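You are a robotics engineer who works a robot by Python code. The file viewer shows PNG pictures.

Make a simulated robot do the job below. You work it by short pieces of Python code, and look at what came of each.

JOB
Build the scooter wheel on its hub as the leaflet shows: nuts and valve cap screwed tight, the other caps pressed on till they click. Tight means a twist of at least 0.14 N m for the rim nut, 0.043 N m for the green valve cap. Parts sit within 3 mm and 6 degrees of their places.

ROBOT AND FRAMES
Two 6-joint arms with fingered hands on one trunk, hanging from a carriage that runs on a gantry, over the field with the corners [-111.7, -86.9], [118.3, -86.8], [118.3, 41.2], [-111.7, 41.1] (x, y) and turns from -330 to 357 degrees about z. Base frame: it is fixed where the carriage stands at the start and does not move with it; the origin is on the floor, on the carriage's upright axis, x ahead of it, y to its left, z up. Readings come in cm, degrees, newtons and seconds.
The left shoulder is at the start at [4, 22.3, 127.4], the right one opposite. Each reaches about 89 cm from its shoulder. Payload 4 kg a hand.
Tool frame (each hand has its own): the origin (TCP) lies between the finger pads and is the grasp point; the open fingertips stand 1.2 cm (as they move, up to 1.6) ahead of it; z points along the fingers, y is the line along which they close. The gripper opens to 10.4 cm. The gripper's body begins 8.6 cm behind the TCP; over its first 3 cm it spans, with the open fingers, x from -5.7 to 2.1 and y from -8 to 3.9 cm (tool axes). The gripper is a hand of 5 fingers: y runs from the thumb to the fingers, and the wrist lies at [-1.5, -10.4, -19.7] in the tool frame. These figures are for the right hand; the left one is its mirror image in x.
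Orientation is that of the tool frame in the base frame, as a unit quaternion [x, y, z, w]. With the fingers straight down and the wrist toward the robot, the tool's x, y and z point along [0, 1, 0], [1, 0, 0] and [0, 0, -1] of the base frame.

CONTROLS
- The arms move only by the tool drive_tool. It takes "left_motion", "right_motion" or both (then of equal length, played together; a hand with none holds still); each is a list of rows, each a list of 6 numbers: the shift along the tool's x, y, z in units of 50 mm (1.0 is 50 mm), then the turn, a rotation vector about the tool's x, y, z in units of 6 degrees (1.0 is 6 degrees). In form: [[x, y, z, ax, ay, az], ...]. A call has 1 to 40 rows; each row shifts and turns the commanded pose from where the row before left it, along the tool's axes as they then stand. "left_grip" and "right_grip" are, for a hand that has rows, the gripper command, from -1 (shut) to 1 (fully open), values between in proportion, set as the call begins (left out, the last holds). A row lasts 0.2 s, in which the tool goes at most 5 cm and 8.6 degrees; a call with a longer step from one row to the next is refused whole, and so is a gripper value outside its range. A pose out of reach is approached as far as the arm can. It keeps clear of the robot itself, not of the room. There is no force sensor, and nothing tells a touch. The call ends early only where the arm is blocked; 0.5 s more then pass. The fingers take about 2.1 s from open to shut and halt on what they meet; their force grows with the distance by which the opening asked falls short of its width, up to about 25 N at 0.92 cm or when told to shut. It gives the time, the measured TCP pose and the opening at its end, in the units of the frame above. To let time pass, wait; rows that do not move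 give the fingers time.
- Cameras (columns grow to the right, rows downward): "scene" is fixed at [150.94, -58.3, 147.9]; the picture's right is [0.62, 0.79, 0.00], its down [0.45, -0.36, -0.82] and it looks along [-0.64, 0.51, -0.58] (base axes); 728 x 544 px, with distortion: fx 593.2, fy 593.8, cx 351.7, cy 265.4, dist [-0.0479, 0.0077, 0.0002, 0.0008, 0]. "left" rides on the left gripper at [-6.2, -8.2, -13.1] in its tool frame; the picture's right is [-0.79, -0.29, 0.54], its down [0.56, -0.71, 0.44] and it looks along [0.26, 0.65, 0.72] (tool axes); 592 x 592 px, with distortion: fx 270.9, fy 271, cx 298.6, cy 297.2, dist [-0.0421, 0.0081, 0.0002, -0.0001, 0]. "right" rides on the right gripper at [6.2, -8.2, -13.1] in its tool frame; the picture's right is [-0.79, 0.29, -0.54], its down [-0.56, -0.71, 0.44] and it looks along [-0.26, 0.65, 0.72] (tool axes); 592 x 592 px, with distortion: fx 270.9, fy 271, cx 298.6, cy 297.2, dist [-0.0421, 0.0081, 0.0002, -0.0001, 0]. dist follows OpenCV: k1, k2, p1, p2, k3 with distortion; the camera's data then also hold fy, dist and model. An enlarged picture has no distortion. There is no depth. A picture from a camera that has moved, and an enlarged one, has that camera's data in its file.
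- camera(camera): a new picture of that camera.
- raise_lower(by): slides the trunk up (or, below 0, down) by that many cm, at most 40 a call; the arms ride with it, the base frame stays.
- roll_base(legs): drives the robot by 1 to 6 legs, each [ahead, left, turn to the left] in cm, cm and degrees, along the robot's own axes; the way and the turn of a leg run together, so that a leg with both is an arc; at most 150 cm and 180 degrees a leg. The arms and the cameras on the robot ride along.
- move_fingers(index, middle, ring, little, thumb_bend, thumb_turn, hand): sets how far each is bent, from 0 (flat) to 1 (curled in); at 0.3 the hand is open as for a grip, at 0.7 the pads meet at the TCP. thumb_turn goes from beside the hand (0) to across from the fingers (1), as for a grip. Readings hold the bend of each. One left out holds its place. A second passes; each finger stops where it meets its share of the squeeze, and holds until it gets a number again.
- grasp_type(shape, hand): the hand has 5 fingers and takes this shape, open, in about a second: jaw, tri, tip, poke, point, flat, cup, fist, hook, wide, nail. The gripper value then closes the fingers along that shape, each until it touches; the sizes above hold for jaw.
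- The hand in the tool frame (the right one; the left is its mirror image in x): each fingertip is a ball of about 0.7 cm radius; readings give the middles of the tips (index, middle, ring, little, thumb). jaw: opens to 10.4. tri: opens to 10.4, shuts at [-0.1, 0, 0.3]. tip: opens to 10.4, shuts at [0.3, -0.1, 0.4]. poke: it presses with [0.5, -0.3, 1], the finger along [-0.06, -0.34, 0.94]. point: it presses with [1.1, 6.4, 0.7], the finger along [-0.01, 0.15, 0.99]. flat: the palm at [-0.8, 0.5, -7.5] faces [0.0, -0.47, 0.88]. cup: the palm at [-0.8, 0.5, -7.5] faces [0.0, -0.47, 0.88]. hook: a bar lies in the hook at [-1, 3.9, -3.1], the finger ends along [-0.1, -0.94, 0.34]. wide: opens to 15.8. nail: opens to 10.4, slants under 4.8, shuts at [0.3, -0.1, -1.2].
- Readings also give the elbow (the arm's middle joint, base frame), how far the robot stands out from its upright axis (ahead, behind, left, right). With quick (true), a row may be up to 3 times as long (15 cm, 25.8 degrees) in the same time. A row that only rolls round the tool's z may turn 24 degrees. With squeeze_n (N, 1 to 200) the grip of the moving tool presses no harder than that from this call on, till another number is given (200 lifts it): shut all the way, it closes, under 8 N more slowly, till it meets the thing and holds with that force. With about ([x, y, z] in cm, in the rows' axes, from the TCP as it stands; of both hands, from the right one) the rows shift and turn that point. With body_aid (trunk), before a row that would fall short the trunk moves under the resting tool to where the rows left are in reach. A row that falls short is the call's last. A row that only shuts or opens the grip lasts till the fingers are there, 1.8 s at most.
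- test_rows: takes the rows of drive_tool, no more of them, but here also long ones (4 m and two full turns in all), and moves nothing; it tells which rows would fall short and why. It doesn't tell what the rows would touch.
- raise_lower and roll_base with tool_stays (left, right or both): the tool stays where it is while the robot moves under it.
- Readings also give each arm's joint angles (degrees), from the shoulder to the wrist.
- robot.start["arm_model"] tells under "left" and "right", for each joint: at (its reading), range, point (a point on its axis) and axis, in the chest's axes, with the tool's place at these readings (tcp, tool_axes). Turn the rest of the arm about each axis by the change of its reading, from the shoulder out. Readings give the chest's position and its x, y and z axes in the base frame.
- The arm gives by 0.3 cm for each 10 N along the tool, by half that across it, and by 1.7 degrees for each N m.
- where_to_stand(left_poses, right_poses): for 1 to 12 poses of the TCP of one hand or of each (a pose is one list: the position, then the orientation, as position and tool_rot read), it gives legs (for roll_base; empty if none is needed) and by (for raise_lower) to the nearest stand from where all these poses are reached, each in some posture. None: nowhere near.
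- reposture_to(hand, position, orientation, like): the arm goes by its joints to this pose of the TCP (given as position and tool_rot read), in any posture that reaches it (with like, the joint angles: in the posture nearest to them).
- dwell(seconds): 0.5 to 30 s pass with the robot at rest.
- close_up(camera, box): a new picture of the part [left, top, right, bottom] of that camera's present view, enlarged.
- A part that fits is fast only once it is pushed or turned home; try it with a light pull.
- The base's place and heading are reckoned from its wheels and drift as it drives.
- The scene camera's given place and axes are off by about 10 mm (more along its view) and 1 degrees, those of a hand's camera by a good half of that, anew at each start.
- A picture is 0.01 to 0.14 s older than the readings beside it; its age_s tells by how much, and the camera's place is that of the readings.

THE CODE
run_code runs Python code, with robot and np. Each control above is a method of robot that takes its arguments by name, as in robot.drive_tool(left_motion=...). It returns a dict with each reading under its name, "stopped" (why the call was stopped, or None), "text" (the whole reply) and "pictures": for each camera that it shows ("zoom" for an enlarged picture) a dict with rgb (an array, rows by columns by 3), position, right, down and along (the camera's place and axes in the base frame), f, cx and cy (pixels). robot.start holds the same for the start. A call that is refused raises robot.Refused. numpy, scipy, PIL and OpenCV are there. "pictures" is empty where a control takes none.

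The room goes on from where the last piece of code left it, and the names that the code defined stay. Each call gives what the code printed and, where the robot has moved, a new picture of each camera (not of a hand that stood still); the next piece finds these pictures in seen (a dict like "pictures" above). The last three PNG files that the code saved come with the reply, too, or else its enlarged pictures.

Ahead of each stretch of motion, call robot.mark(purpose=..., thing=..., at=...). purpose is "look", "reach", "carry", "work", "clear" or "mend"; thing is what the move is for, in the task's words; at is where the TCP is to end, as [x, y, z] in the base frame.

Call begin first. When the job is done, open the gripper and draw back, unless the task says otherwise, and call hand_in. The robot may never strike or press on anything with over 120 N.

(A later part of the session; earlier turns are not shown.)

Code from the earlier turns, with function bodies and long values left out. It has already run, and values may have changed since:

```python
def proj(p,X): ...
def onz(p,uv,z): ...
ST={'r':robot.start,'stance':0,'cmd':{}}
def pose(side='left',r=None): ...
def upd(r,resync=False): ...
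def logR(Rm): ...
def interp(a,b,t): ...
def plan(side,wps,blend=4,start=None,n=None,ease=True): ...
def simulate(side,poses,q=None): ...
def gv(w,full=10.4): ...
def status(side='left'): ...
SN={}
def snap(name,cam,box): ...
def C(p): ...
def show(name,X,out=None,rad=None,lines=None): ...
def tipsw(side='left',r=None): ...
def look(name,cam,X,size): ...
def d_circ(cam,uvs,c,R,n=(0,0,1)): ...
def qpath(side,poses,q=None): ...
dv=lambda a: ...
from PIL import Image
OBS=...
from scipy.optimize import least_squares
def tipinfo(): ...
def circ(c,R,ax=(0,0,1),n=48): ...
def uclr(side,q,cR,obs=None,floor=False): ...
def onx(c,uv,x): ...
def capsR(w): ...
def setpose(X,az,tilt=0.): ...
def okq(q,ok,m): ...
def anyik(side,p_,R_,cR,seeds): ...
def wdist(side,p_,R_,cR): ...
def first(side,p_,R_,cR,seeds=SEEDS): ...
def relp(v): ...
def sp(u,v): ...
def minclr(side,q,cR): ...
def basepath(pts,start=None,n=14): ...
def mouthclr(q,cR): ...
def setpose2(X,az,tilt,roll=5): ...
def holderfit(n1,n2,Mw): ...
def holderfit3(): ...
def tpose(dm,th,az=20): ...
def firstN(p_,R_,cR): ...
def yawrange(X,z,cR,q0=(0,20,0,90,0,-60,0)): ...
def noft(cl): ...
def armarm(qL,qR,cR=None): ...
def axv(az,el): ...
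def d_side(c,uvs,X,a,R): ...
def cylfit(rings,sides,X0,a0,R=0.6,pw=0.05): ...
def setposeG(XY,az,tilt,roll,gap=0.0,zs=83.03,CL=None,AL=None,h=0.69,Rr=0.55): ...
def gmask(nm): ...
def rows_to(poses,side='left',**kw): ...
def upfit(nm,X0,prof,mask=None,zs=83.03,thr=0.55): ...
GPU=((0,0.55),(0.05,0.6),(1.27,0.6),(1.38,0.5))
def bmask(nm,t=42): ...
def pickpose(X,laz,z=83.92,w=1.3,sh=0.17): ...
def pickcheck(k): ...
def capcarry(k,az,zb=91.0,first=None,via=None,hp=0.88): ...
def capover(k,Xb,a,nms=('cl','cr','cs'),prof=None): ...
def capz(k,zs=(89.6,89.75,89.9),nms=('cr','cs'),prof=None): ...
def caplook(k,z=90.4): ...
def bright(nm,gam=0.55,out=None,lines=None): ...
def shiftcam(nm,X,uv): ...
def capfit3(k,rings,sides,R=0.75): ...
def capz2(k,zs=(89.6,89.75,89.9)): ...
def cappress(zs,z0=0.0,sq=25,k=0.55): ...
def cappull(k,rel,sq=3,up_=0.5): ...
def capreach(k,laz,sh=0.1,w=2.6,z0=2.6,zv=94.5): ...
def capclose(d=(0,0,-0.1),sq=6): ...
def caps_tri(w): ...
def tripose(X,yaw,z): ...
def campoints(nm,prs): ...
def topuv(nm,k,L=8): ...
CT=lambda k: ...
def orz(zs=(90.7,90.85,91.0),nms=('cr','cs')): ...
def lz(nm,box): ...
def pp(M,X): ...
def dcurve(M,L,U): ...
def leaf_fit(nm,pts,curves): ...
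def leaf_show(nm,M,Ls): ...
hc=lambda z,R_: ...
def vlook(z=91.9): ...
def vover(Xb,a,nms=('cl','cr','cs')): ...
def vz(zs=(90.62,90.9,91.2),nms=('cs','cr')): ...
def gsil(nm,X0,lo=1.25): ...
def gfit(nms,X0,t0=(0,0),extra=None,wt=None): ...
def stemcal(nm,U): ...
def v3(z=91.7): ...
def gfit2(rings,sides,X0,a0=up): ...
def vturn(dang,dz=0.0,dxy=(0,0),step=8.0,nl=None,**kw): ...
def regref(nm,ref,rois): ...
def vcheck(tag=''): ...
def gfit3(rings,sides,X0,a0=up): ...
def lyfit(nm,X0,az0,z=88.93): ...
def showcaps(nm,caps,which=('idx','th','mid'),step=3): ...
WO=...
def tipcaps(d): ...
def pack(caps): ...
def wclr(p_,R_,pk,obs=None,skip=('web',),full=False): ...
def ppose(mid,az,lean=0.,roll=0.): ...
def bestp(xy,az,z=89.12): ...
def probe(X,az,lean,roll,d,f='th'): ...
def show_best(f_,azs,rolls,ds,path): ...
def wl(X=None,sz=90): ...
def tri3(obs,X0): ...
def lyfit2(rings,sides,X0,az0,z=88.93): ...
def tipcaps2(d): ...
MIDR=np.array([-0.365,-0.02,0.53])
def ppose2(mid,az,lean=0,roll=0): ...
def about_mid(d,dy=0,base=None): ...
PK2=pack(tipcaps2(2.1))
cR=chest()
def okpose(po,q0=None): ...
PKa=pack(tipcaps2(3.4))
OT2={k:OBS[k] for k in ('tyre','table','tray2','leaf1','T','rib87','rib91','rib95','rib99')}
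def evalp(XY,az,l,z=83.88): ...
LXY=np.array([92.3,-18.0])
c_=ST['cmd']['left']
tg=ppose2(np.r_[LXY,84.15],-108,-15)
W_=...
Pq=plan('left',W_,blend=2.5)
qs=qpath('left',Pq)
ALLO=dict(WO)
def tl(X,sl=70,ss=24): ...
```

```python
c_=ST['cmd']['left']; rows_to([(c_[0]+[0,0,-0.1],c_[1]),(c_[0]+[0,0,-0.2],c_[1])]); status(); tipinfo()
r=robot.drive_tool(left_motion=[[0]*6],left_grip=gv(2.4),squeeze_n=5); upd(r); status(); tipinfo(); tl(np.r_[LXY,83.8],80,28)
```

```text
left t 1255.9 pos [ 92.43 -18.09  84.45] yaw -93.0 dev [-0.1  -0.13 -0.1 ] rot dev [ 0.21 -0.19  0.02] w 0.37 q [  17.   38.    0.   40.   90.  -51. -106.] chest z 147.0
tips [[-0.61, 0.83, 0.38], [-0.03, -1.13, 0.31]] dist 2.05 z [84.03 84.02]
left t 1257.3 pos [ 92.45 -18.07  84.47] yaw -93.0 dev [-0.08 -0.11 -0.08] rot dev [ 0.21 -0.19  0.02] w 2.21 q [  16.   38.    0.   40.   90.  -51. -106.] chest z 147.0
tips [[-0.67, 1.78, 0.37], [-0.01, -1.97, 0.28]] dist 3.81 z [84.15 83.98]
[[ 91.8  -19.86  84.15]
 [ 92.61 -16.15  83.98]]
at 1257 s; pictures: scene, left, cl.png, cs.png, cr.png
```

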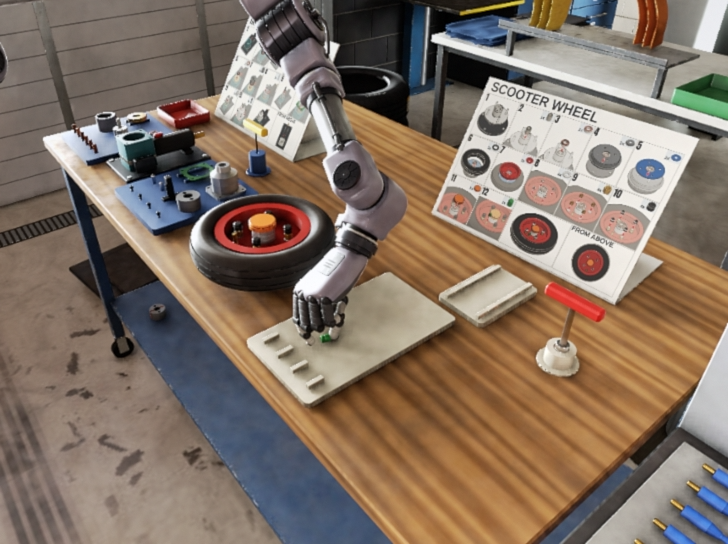

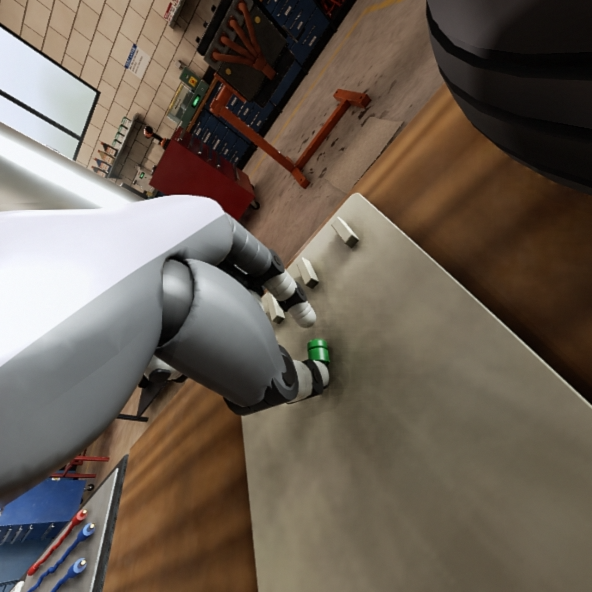

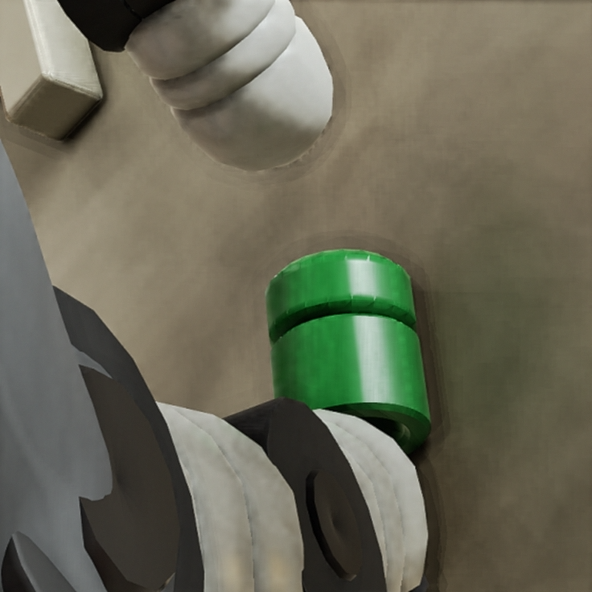

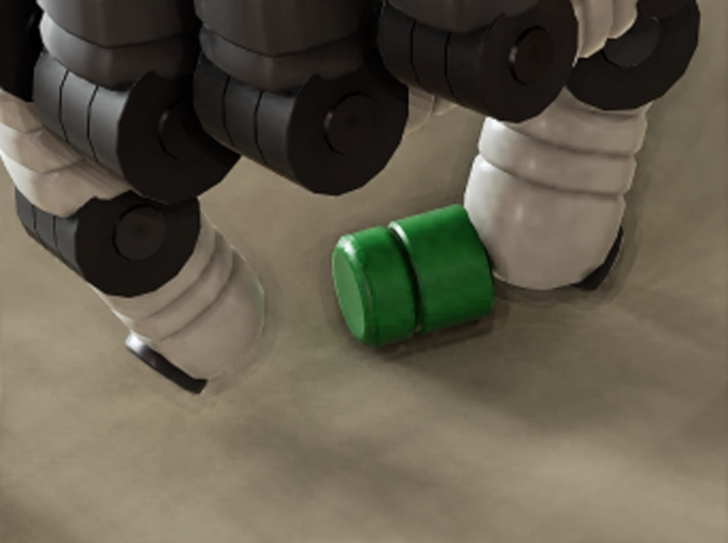

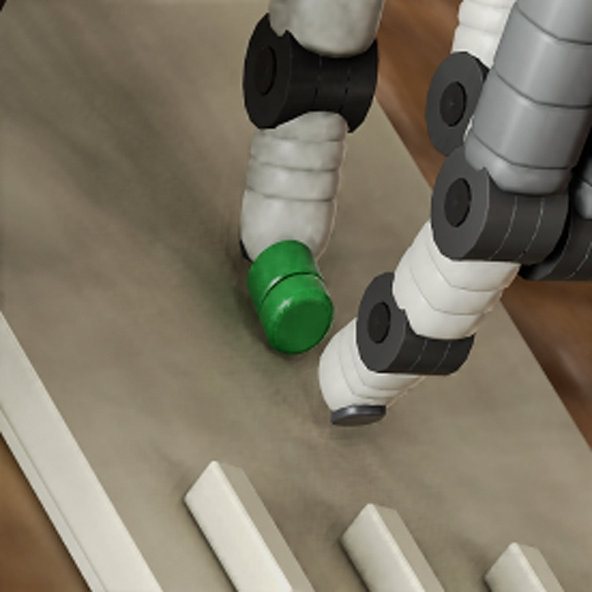

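```python
gs=lyfit('cs',np.r_[92.3,-17.6,83.63],-108,z=83.63); gr=lyfit('cr',np.r_[92.3,-17.6,83.63],-108,z=83.63)
GL=np.r_[gs[:2],83.63]; AX=dv(gs[2]); GP=GL+0.16*AX
Bz=gs[2]+90; print('B',Bz)
for az in (Bz-6,Bz-3,Bz,Bz+3):
    for l in (-42,-38): print(round(az),l,evalp(GP[:2],az,l,83.82))
```

```text
cs [  92.29  -17.49 -104.57] res 0.6
cr [  92.5   -17.54 -104.56] res 0.4
B -14.57493981660663
-21 -42 ((0.94, 'table', 'th'), (0.7, 'wrist'), [18, 12, 0, 28, -70, -51, 78])
-21 -38 ((0.94, 'table', 'th'), (1.0, 'wrist'), [16, 13, 0, 34, -64, -49, 75])
-18 -42 ((0.94, 'table', 'th'), (1.1, 'th'), [21, 12, 0, 24, -70, -53, 80])
-18 -38 ((0.94, 'table', 'th'), (1.1, 'th'), [18, 13, 0, 31, -64, -51, 76])
-15 -42 None
-15 -38 ((0.94, 'table', 'th'), (1.1, 'th'), [20, 12, 0, 27, -64, -53, 78])
-12 -42 None
-12 -38 ((0.94, 'table', 'th'), (1.1, 'th'), [23, 12, 0, 23, -64, -54, 80])
at 1257 s; pictures: cso.png, cro.png
```

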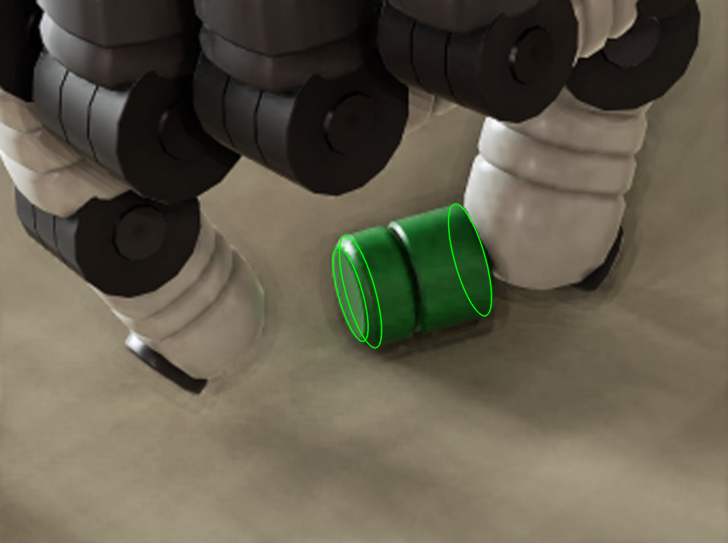

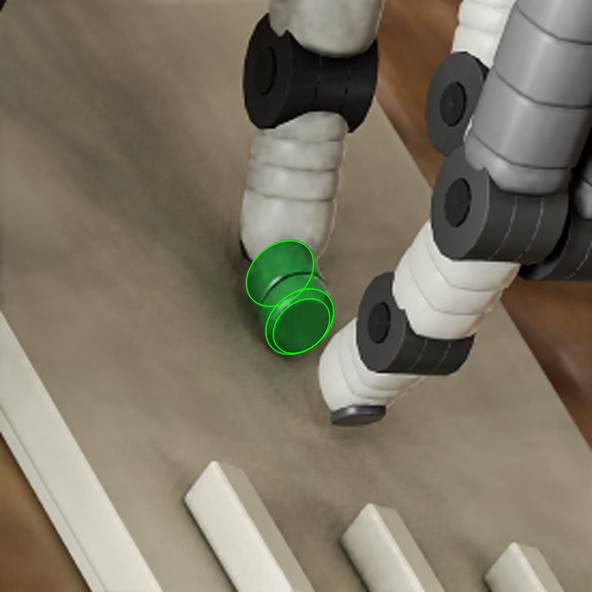

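```python
c_=ST['cmd']['left']; M0=c_[0]+c_[1]@MIDR
def viapath(wps,step=7.5,vmax=1.0):
    """smooth path through (mid, az, lean) waypoints"""
    from scipy.interpolate import PchipInterpolator
    A_=np.array([np.r_[m,az,l] for m,az,l in wps],float); dt=[max(np.linalg.norm(b[:3]-a_[:3])/vmax,np.hypot(*(b[3:]-a_[3:]))/step) for a_,b in zip(A_,A_[1:])]
    f=PchipInterpolator(np.r_[0,np.cumsum(dt)],A_); u=np.linspace(0,sum(dt),400); D=[ppose2(v[:3],v[3],v[4]) for v in f(u)]
    s=np.r_[0,np.cumsum([max(np.linalg.norm(b[0]-a_[0])/vmax,np.degrees(np.linalg.norm(logR(a_[1].T@b[1])))/step) for a_,b in zip(D,D[1:])])]
    n=int(np.ceil(s[-1]))+1; w=np.ones(n); w[0]=w[-1]=0.5; return [D[min(np.searchsorted(s,t),399)] for t in np.cumsum(w)/w.sum()*s[-1]]
for l1,l2 in ((-8,-12),(0,0),(5,5),(10,5)):
    Pq=viapath([(M0,-108,-15),(M0+[0.03,0.2,1.6],-106,-13),(np.r_[GP[:2],86.6],-75,l1),(np.r_[GP[:2],86.8],-42,l2),(np.r_[GP[:2],85.8],-17,-35),(np.r_[GP[:2],84.5],-16,-38)])
    qs=qpath('left',Pq); Q=np.array([q for q,_ in qs]); print(l1,l2,len(Pq),simulate('left',Pq),'J6 min',np.abs(Q[:,5]).min().round(),min(wclr(*p,PKa,OT2,skip=(),full=True)[0] for p in Pq),min(min(uclr('left',q,cR,OT2).values()) for q in Q))
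```

```text
-8 -12 18 {'ok': True, 'margin': np.float64(30.9), 'jump': np.float64(15.8), 'elbow_z': 115, 'q': array([ 18.,  13.,   0.,  33., -62., -53.,  75.])} J6 min 29.0 (1.59, 'table', 'th') (1.7, 'th')
0 0 19 {'ok': True, 'margin': np.float64(30.9), 'jump': np.float64(15.2), 'elbow_z': 115, 'q': array([ 18.,  13.,   0.,  33., -62., -53.,  75.])} J6 min 33.0 (1.62, 'table', 'th') (1.8, 'th')
5 5 20 {'ok': True, 'margin': np.float64(30.9), 'jump': np.float64(16.1), 'elbow_z': 115, 'q': array([ 18.,  13.,   0.,  33., -62., -53.,  75.])} J6 min 34.0 (1.6, 'table', 'th') (1.8, 'th')
10 5 21 {'ok': True, 'margin': np.float64(30.9), 'jump': np.float64(16.1), 'elbow_z': 115, 'q': array([ 18.,  13.,   0.,  33., -62., -53.,  75.])} J6 min 34.0 (1.61, 'table', 'th') (1.8, 'th')
at 1257 s; pictures: none, as the robot has not moved
```

```python
Pq=viapath([(M0,-108,-15),(M0+[0.03,0.2,1.6],-106,-13),(np.r_[GP[:2],86.6],-75,-8),(np.r_[GP[:2],86.8],-42,-12),(np.r_[GP[:2],85.6],-17,-35),(np.r_[GP[:2],84.15],-16,-38)])
robot.mark(purpose='mend',thing='green valve cap',at=[float(v) for v in Pq[-1][0].round(1)])
rows_to(Pq); status(); tipinfo(); tl(GP+[0,0,0.3],80,28)
```

```text
left t 1261.5 pos [ 92.09 -17.75  84.85] yaw -4.8 dev [-0.05 -0.09  0.07] rot dev [ 0.25  0.06 -0.1 ] w 2.23 q [ 19.  12.   0.  31. -63. -53.  76.] chest z 147.0
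tips [[-0.67, 1.78, 0.37], [-0.01, -1.97, 0.28]] dist 3.81 z [84.53 84.23]
[[ 93.94 -18.22  84.53]
 [ 90.23 -17.44  84.23]]
at 1261 s; pictures: scene, left, cl.png, cs.png, cr.png
```

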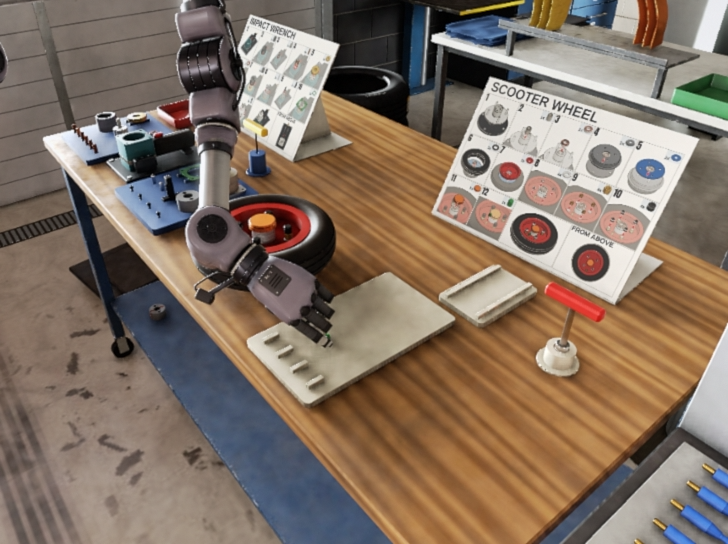

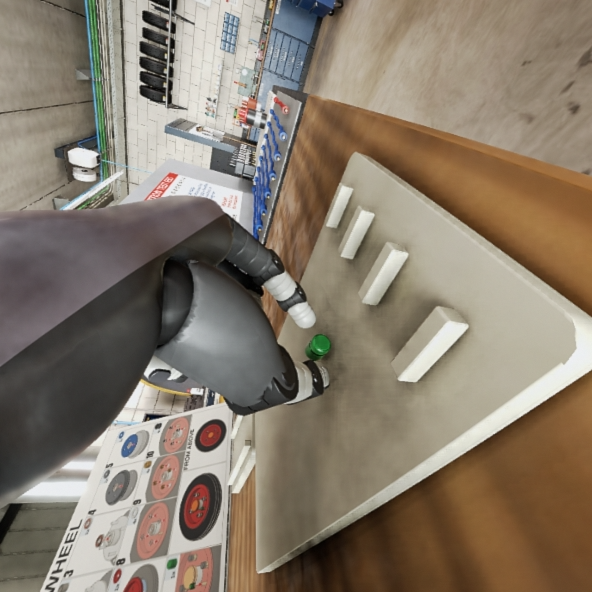

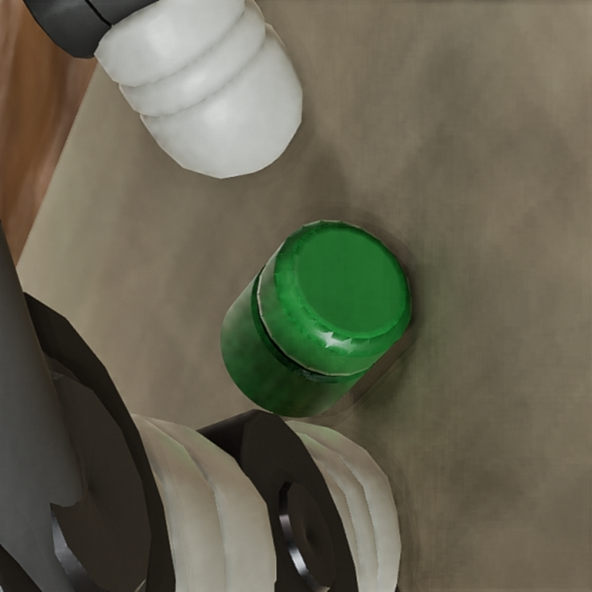

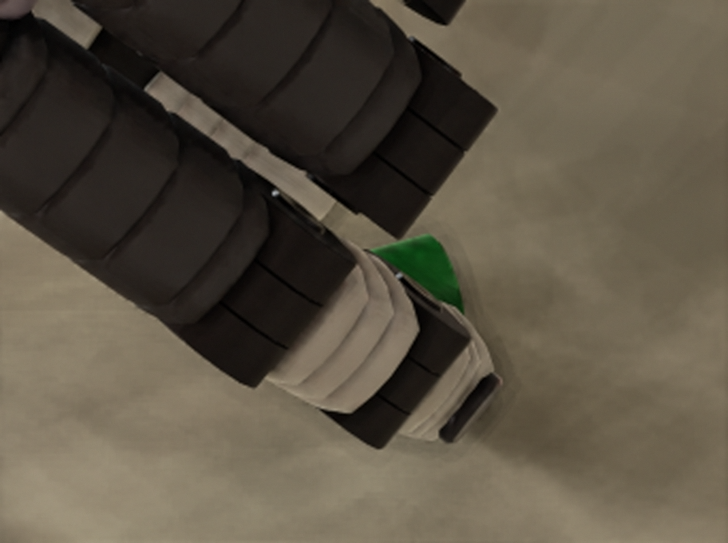

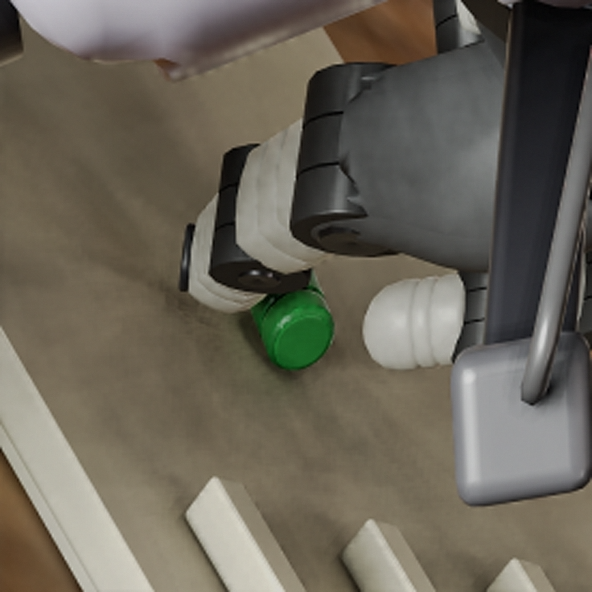

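```python
TOPC=GL+0.69*AX
campoints('cr',[(TOPC,(301,338))]); campoints('cl',[(TOPC,(348,280))])
Ti=tri3([('cl',(226,102)),('cs',(432,372)),('cr',(408,324))],np.array([94,-18.2,84.3])); Tt=tri3([('cl',(305,522)),('cr',(238,262))],np.array([90.4,-17.3,84.1]))
tw=np.array(tipsw('left'))[[0,4]]; p_,R_=pose('left'); print('reading+ext',(tw+np.array([R_@[0,-0.08,0.17],R_@[0,0.08,0.17]])).round(2))
for nm in ('cl','cs','cr'): show(nm,[Ti,Tt],rad=0.7,out=nm+'o',lines=[circ(GL+(h-0.69)*AX,R_,AX) for h,R_ in GPU[1:]])
M=(Ti+Tt)/2; print('mid',M.round(2),'along axis',((M-GL)@AX).round(2),'across',((M-GL)@dv(-14.6)).round(2))
```

```text
cr shift [6.7 2.1] [[0.0, 0.0]]
cl shift [-8.7  7.1] [[0.0, 0.0]]
[ 94.09 -18.15  84.38] [-1.4 -3.5 -0.1 -0.4 -7.3 -0.8]
[ 89.99 -17.84  84.29] [-1.1  0.1 -1.   2. ]
reading+ext [[ 93.9  -18.12  84.38]
 [ 90.34 -17.34  84.11]]
mid [ 92.04 -17.99  84.34] along axis 0.55 across -0.12
at 1261 s; pictures: clo.png, cso.png, cro.png
```

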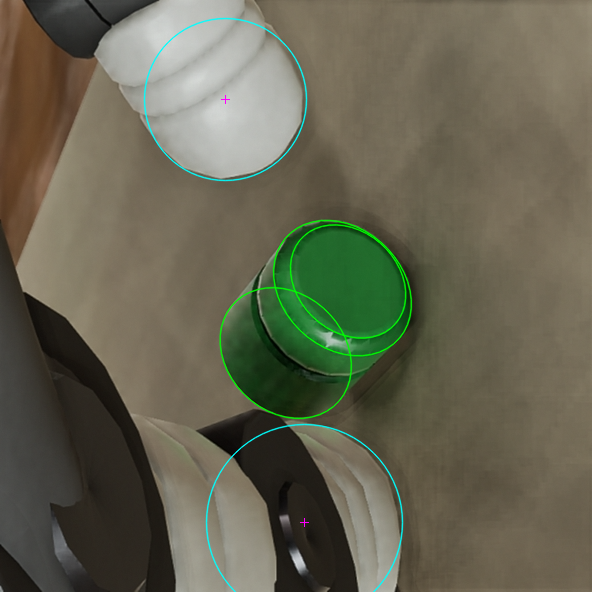

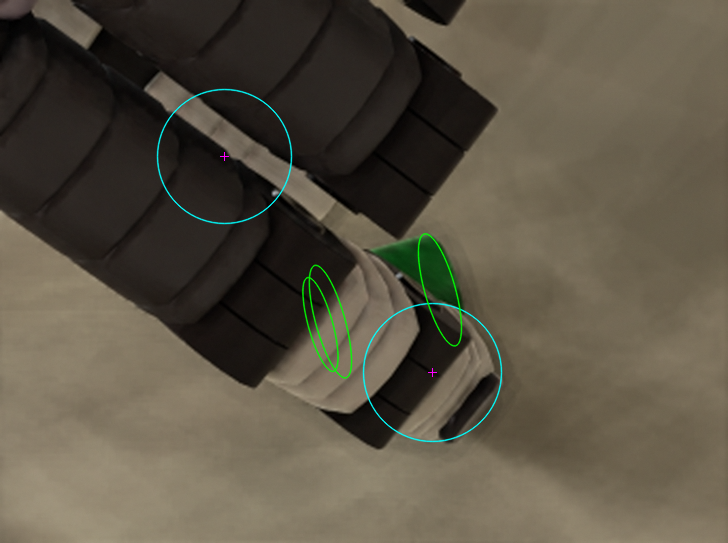

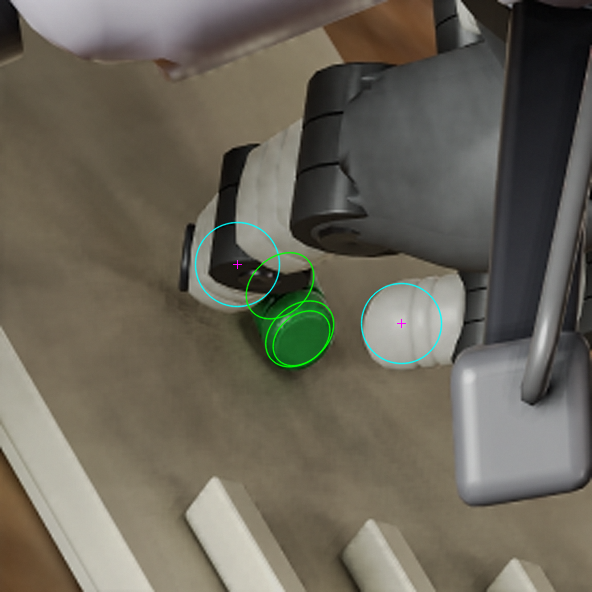

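```python
c_=ST['cmd']['left']; rows_to([(c_[0]-0.1*AX*t+[0,0,-0.33*t],c_[1]) for t in (0.55,1.0)]); status(); tipinfo()
c_=ST['cmd']['left']; rows_to([(c_[0]+[0,0,-z],c_[1]) for z in (0,0.04,0.08,0.12,0.12)],left_grip=gv(0.6),squeeze_n=6); status(); tipinfo(); tl(GP+[0,0,0.2],70,28)
```

```text
left t 1262.3 pos [ 92.09 -17.69  84.51] yaw -4.8 dev [-0.07 -0.13  0.06] rot dev [ 0.15  0.17 -0.16] w 2.24 q [ 19.  12.   0.  29. -64. -52.  77.] chest z 147.01
tips [[-0.67, 1.78, 0.37], [0.04, -2.05, 0.36]] dist 3.90 z [84.19 83.84]
left t 1264.4 pos [ 92.23 -17.85  84.36] yaw -4.8 dev [ 0.07 -0.29  0.03] rot dev [ 0.25  0.06 -0.1 ] w 0.76 q [ 19.  12.   0.  28. -64. -52.  77.] chest z 147.0
tips [[-0.64, 0.81, 0.43], [0.14, -1.31, 0.33]] dist 2.26 z [83.81 83.92]
[[ 93.15 -18.18  83.81]
 [ 91.01 -17.44  83.92]]
at 1264 s; pictures: scene, left, cl.png, cs.png, cr.png
```

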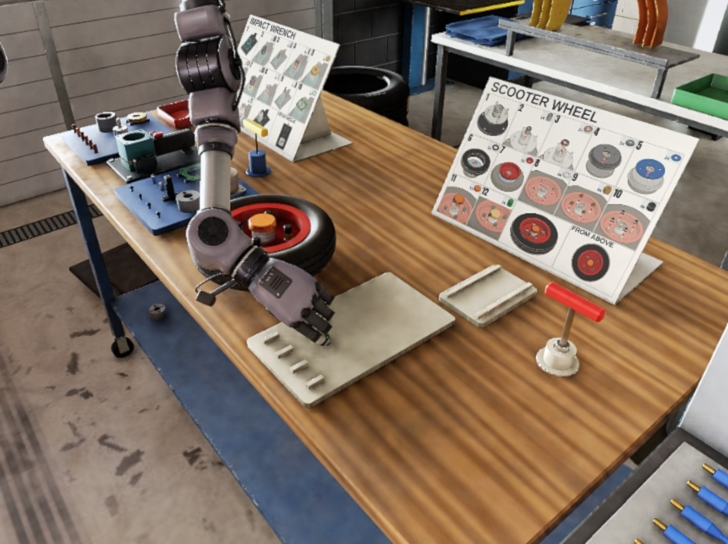

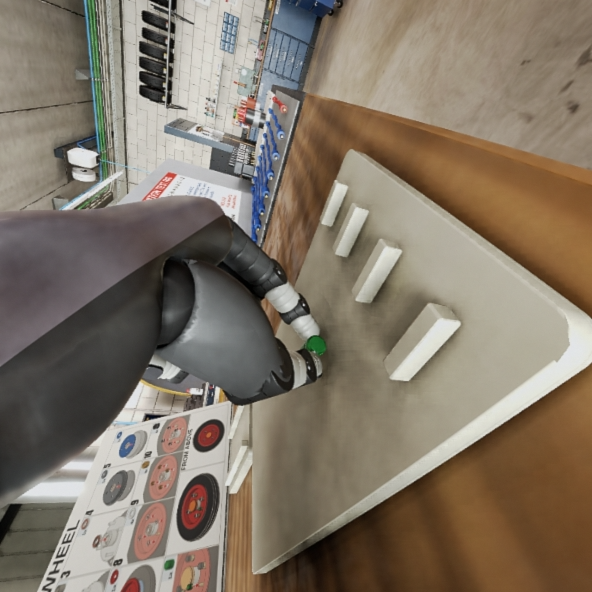

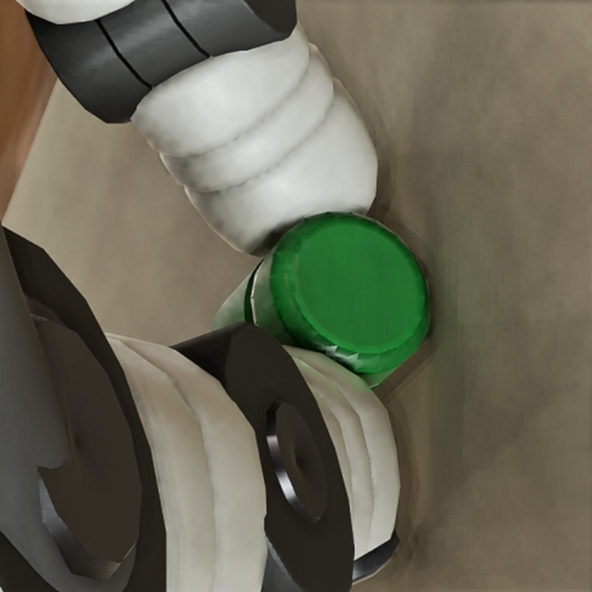

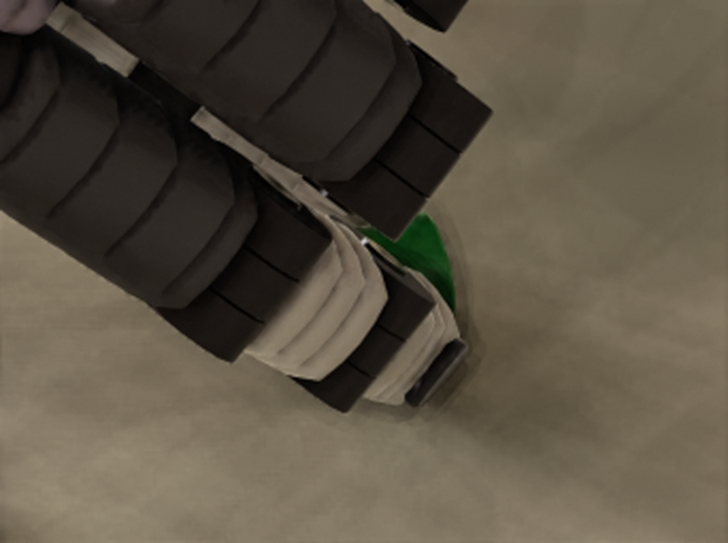

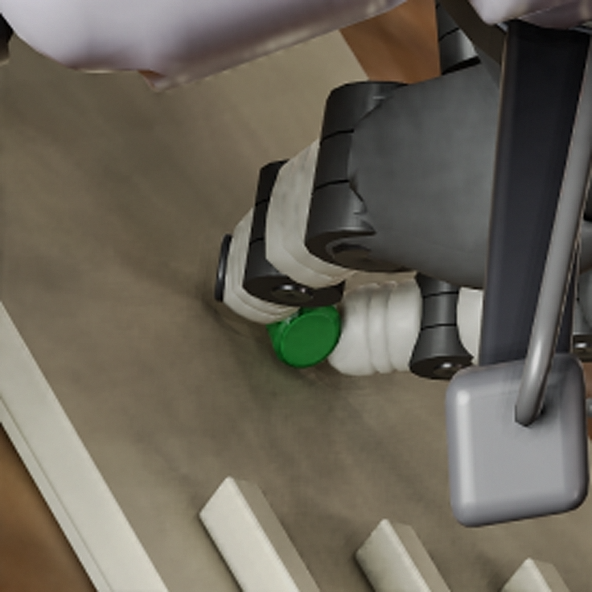

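```python
def gfit4(rings,sides,X0,a0,free=('cl','cr'),sig=10.):
    base={nm:(SN[nm]['cx'],SN[nm]['cy']) for nm in free}; e1=np.cross(a0,[0.3,0.2,0.9]); e1/=np.linalg.norm(e1); e2=np.cross(a0,e1)
    def ax(v): a_=a0+np.radians(v[3])*e1+np.radians(v[4])*e2; return a_/np.linalg.norm(a_)
    def res(v):
        for i,nm in enumerate(free): SN[nm]['cx']=base[nm][0]+v[5+2*i]; SN[nm]['cy']=base[nm][1]+v[6+2*i]
        a_=ax(v); cs_={nm:C(SN[nm]) for nm in {r_[0] for r_ in rings}|{s_[0] for s_ in sides}}
        r=[d_circ(cs_[nm],np.array(U,float),v[:3]+h*a_,Rr,a_) for nm,(h,Rr),U in rings]+[d_side(cs_[nm],U,v[:3],a_,0.6) for nm,U in sides]
        return np.r_[np.concatenate(r),v[5:]/sig*2,(v[:3]-X0)*3]
    s=least_squares(res,np.r_[X0,0,0,np.zeros(2*len(free))],x_scale=[.1,.1,.1,5,5]+[10]*(2*len(free))); res(s.x); a_=ax(s.x)
    print('mouth',s.x[:3].round(2),'axis',a_.round(3),'elev %.1f az %.1f'%(np.degrees(np.arcsin(a_[2])),np.degrees(np.arctan2(a_[1],a_[0]))),'shifts',s.x[5:].round(0),'res %.1f'%np.abs(s.fun).mean()); return s.x[:3],a_
rings=[('cl',GPU[3],[(294,275),(310,235),(350,220),(400,250),(422,300),(410,340),(372,348),(320,322)]),('cr',GPU[3],[(282,345),(295,318),(322,307),(338,325),(325,352),(300,362)]),('cs',(0.03,0.59),[(430,215),(445,255),(456,305)])]
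sides=[('cl',[(262,260),(218,320),(405,360),(378,386)]),('cs',[(365,230),(420,214)])]
Xb,a=gfit4(rings,sides,GL-0.69*AX,AX)
for nm in ('cl','cs','cr'): show(nm,[],out=nm+'o',lines=[circ(Xb+h*a,R_,a) for h,R_ in GPU[1:]])
p_,R_=pose('left'); print('axis in tool',(R_.T@a).round(2),'centre in tool',(R_.T@(Xb+0.69*a-p_)).round(2)); tw=np.array(tipsw('left'))[[0,4]]; print('tips h',((tw-Xb)@a).round(2))
```

```text
mouth [ 92.36 -16.81  83.64] axis [-0.23 -0.97 -0.05] elev -2.8 az -103.0 shifts [-4. 10.  7. -4.] res 1.6
axis in tool [-0.8  -0.15 -0.58] centre in tool [-0.14 -0.2   0.8 ]
tips h [1.15 0.9 ]
at 1264 s; pictures: clo.png, cso.png, cro.png
```

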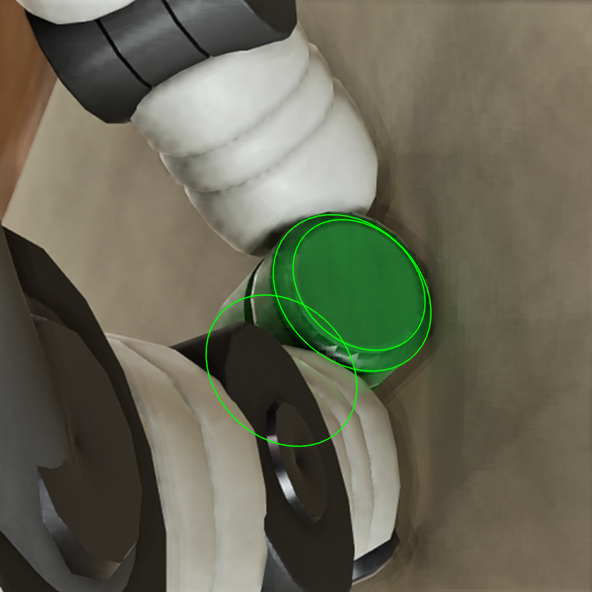

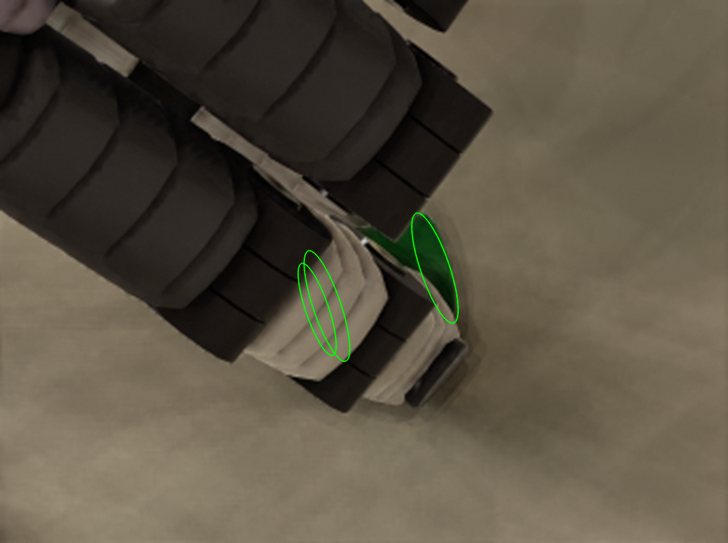

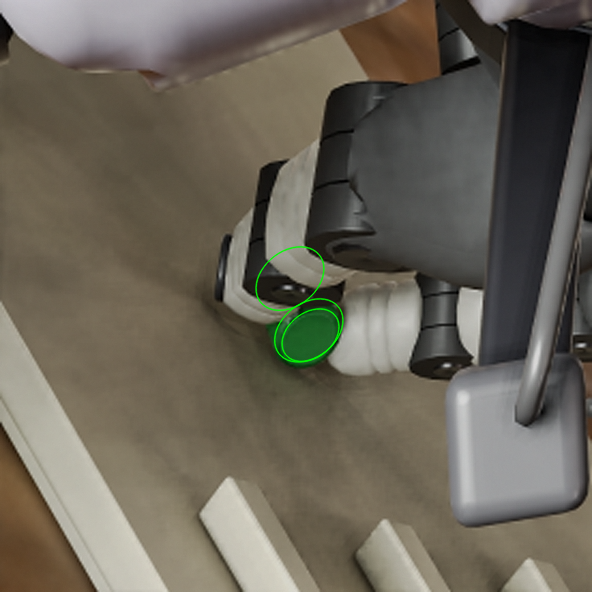

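```python
c_=ST['cmd']['left']; ALt=c_[1].T@np.array([-0.235,-0.972,-0.02]); ALt/=np.linalg.norm(ALt); PKg=pack(tipcaps2(2.3)); OT3=dict(OT2); OT3['tray']=OBS['tray']
def nontip(pk): m=np.array([n not in ('idx','th') for n in pk[2]]); return pk[0][m],pk[1][m],[n for n in pk[2] if n not in ('idx','th')]
for XY in ((90,-14),(91,-10),(89,-6)):
    for az in (-20,10,25,40):
        for l in (36,42):
            po=ppose2(np.r_[XY,83.95],az,l); q=okpose(po)
            print(XY,az,l,None if q is None else (q.round().astype(int).tolist(),wclr(*po,nontip(PKg),OT3,skip=(),full=True)[:2],'tilt %.0f'%np.degrees(np.arccos((po[1]@ALt)[2]))))
```

```text
(90, -14) -20 36 ([-5, 39, 0, 60, 78, -23, 11], [(0.74, 'tray', 'ring'), (1.74, 'table', 'ring')], 'tilt 17')
(90, -14) -20 42 ([-2, 41, 0, 51, 101, -28, -8], [(-0.03, 'tray', 'lit'), (0.97, 'table', 'lit')], 'tilt 11')
(90, -14) 10 36 None
(90, -14) 10 42 None
(90, -14) 25 36 ([-10, 25, 0, 64, -24, -29, 133], [(0.74, 'tray', 'ring'), (0.9, 'tyre', 'body')], 'tilt 17')
(90, -14) 25 42 ([-11, 25, 0, 60, -34, -21, 147], [(-0.06, 'tyre', 'body'), (-0.03, 'tray', 'lit')], 'tilt 11')
(90, -14) 40 36 ([-7, 21, 0, 64, -29, -42, 144], [(-0.72, 'tyre', 'palm'), (0.74, 'tray', 'ring')], 'tilt 17')
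(90, -14) 40 42 ([-8, 21, 0, 61, -37, -35, 156], [(-1.68, 'tyre', 'palm'), (-0.07, 'hubtop', 'body')], 'tilt 11')
(91, -10) -20 36 ([-4, 43, 0, 53, 96, -26, -4], [(0.74, 'tray', 'ring'), (1.74, 'table', 'ring')], 'tilt 17')
(91, -10) -20 42 ([3, 43, 0, 38, 114, -35, -23], [(-0.03, 'tray', 'lit'), (0.97, 'table', 'lit')], 'tilt 11')
(91, -10) 10 36 None
(91, -10) 10 42 None
(91, -10) 25 36 ([-12, 28, 0, 62, -22, -25, 135], [(0.74, 'tray', 'ring'), (1.74, 'table', 'ring')], 'tilt 17')
(91, -10) 25 42 None
(91, -10) 40 36 ([-10, 25, 0, 63, -26, -39, 145], [(0.74, 'tray', 'ring'), (1.04, 'tyre', 'body')], 'tilt 17')
(91, -10) 40 42 ([-11, 25, 0, 60, -35, -32, 158], [(-0.03, 'tray', 'lit'), (0.03, 'tyre', 'body')], 'tilt 11')
(89, -6) -20 36 ([-11, 46, 0, 55, 109, -25, -13], [(0.74, 'tray', 'ring'), (1.74, 'table', 'ring')], 'tilt 17')
(89, -6) -20 42 ([-4, 46, 0, 40, 124, -36, -29], [(-0.03, 'tray', 'lit'), (0.97, 'table', 'lit')], 'tilt 11')
(89, -6) 10 36 None
(89, -6) 10 42 None
(89, -6) 25 36 ([-20, 31, 0, 64, -25, -22, 143], [(0.74, 'tray', 'ring'), (1.74, 'table', 'ring')], 'tilt 17')
(89, -6) 25 42 None
(89, -6) 40 36 ([-17, 28, 0, 67, -26, -37, 150], [(0.74, 'tray', 'ring'), (1.2, 'tyre', 'body')], 'tilt 17')
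(89, -6) 40 42 ([-18, 28, 0, 63, -36, -30, 164], [(-0.03, 'tray', 'lit'), (0.35, 'tyre', 'body')], 'tilt 11')
at 1264 s; pictures: none, as the robot has not moved
```

```python
SXY=np.array([93.0,-9.0]); M0=c_[0]+c_[1]@MIDR
Pq=viapath([(M0,-16,-38),(M0+[-0.3,0.1,1.3],-15,-36),(np.r_[92.0,-15.5,87.0],5,-12),(np.r_[92.6,-11.5,87.0],27,18),(np.r_[SXY,85.4],35,37),(np.r_[SXY,84.35],35,39)],step=6.0,vmax=0.8)
qs=qpath('left',Pq); Q=np.array([q for q,_ in qs]); print(len(Pq),simulate('left',Pq),'J6 min',np.abs(Q[:,5]).min().round(),'J4 min',Q[:,3].min().round(),min(wclr(*p,nontip(PKg),OT3,skip=(),full=True)[0] for p in Pq),min(min(uclr('left',q,cR,OT2).values()) for q in Q))
if simulate('left',Pq)['ok'] and np.abs(Q[:,5]).min()>18 and Q[:,3].min()>15 and min(wclr(*p,nontip(PKg),OT3,skip=()) for p in Pq)>0.5:
    robot.mark(purpose='mend',thing='green valve cap',at=[float(v) for v in Pq[-1][0].round(1)])
    rows_to(Pq); status(); tipinfo(); tl(np.r_[SXY,84.0],70,28)
```

```text
20 {'ok': True, 'margin': np.float64(25.2), 'jump': np.float64(8.1), 'elbow_z': 115, 'q': array([-10.,  28.,   0.,  58., -27., -28., 147.])} J6 min 28.0 J4 min 32.0 (0.76, 'tray', 'lit') (0.3, 'wrist')
left t 1268.9 pos [92.54 -8.85 84.51] yaw 49.2 dev [-0.03 -0.29 -0.02] rot dev [-0.2  -0.01  0.02] w 0.53 q [ -9.  28.   0.  58. -27. -28. 147.] chest z 147.0
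tips [[-0.58, 0.98, 0.4], [0.05, -1.17, 0.35]] dist 2.24 z [84.41 84.38]
[[93.71 -8.57 84.41]
 [91.89 -9.88 84.38]]
at 1269 s; pictures: scene, left, cl.png, cs.png, cr.png
```

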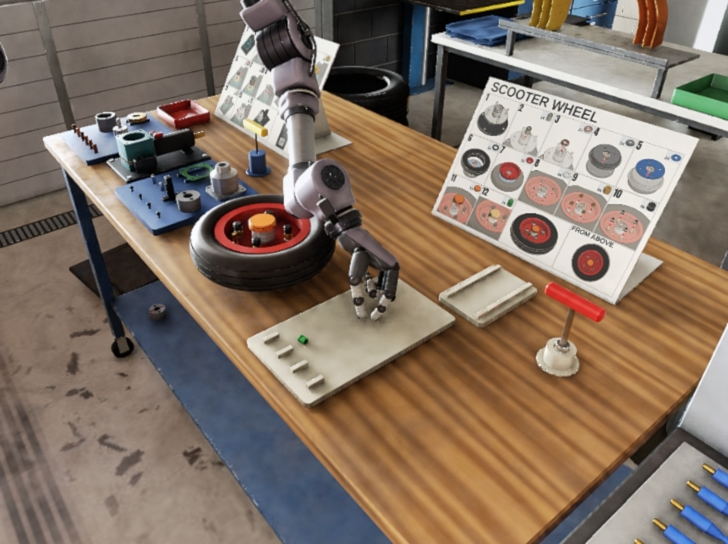

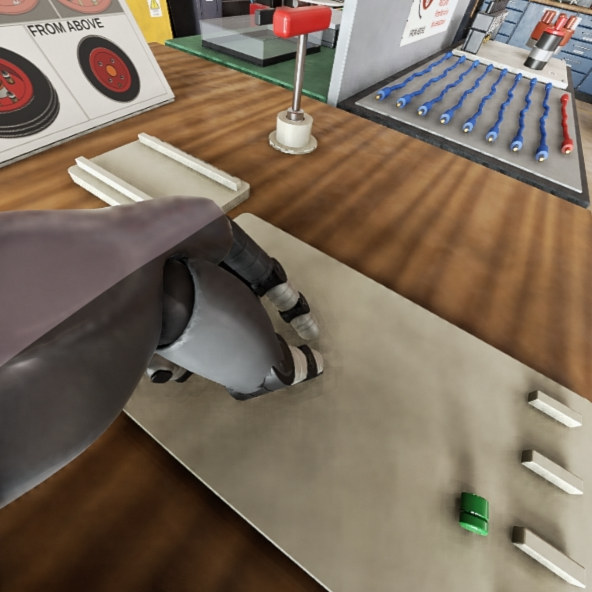

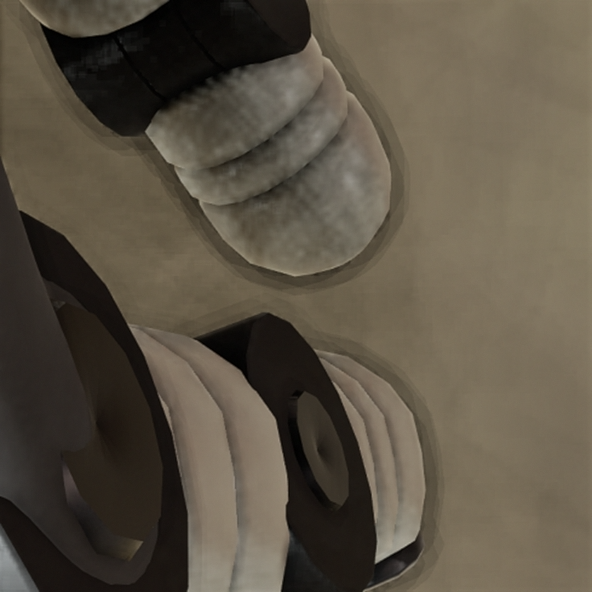

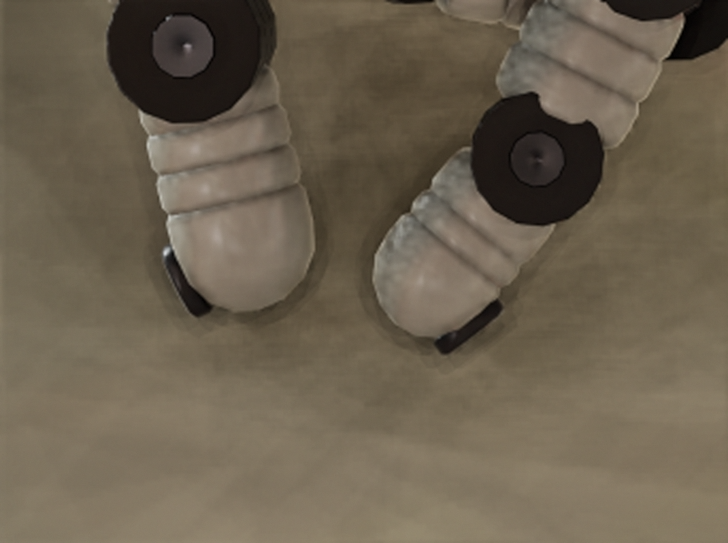

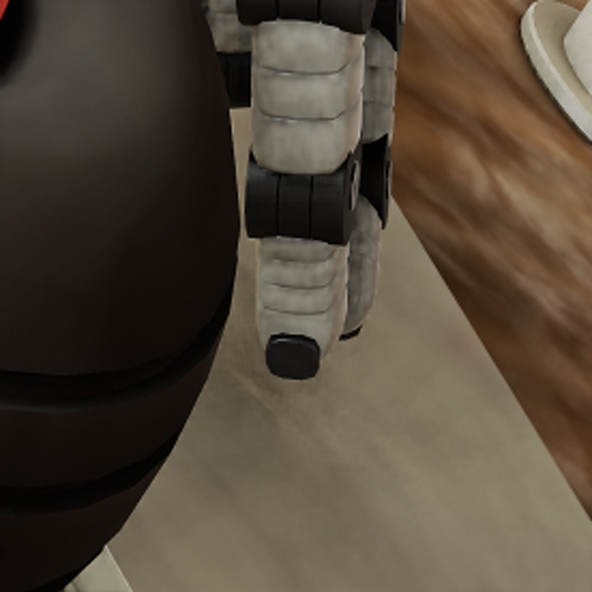

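```python
X=onz(C({**seen['scene']}),np.array([303.,340.]),83.63) if False else None
r=robot.close_up(camera='scene',box=[288,328,318,352]); SN['cs']=r['pictures']['zoom']; Image.fromarray(SN['cs']['rgb']).save('cs.png')
c=C(SN['cs']); u=gsil('cs',None).mean(0); s=least_squares(lambda v:proj(c,np.r_[v,83.63])[0]-u,[90,-20]); X=np.r_[s.x,83.63]; print(X)
look('cl','left',X,60); look('cr','right',X,24)
for a0 in (0,180,45,135,-45,-135):
    gs=lyfit('cs',X,a0,z=83.63)
```

```text
Traceback (most recent call last):
  File "code602", line 4, in <module>
    c=C(SN['cs']); u=gsil('cs',None).mean(0); s=least_squares(lambda v:proj(c,np.r_[v,83.63])[0]-u,[90,-20]); X=np.r_[s.x,83.63]; print(X)
  File "code22", line 24, in C
    def C(p): return camfull(p,E,DR,PN)
                     ~~~~~~~^^^^^^^^^^^
  File "code32", line 20, in camfull
    if p['cam']=='scene':
       ~^^^^^^^
KeyError: 'cam'
at 1269 s; pictures: cs.png
```

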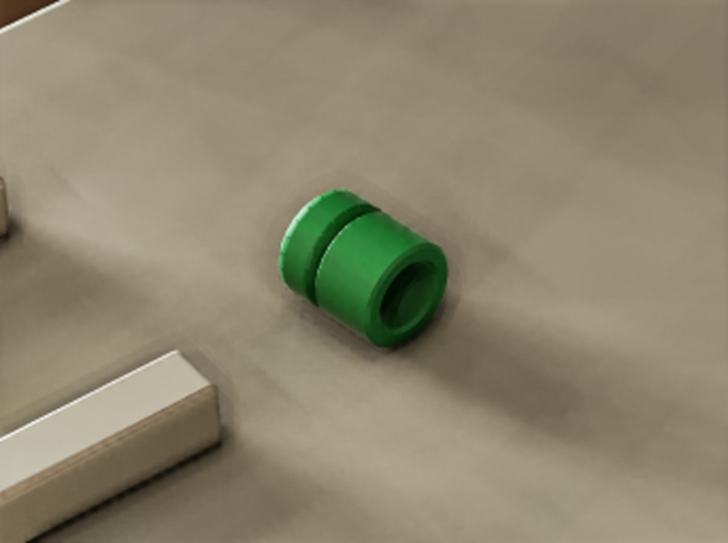

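```python
snap('cs','scene',[288,328,318,352])
c=C(SN['cs']); u=gsil('cs',None).mean(0); s=least_squares(lambda v:proj(c,np.r_[v,83.63])[0]-u,[90,-20]); X=np.r_[s.x,83.63]
gs=lyfit('cs',X,185,z=83.63); GL=np.r_[gs[:2],83.63]; AX=dv(gs[2])
for sg in (1,-1):
    for dB in (-10,0,10):
        B=gs[2]+90*sg+dB
        print(round((B+180)%360-180),[(l,e[0],e[1][0]) for l in (-38,-30,-20,-10,0,10,20,30,38) for e in [evalp(GL[:2],B,l,83.8)] if e])
for dA in (0,180):
    print('end',round(gs[2]-dA),[(l,e[0],e[1][0]) for l in (-20,0,20) for e in [evalp(GL[:2],gs[2]-dA,l,83.9)] if e])
```

```text
cs [ 90.4  -20.41 190.02] res 0.8
-90 [(-20, (-0.2, 'rib91', 'idx'), 0.1), (-10, (-0.22, 'rib91', 'idx'), 0.1), (0, (-0.24, 'rib91', 'idx'), 0.1)]
-80 [(-20, (-0.21, 'rib91', 'idx'), -0.1), (-10, (-0.21, 'rib91', 'idx'), 0.2), (0, (-0.21, 'rib91', 'idx'), 0.2), (10, (-0.21, 'rib91', 'idx'), 0.1)]
-70 [(-20, (-0.14, 'rib91', 'idx'), -0.1), (-10, (-0.13, 'rib91', 'idx'), 0.3), (0, (-0.12, 'rib91', 'idx'), 0.3), (10, (-0.12, 'rib91', 'idx'), 0.3)]
90 []
100 []
110 []
end 190 []
end 10 [(-20, (0.91, 'rib87', 'th'), 1.1), (0, (1.07, 'table', 'th'), 1.2), (20, (1.09, 'table', 'th'), 1.2)]
at 1269 s; pictures: cs.png, cso.png
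```

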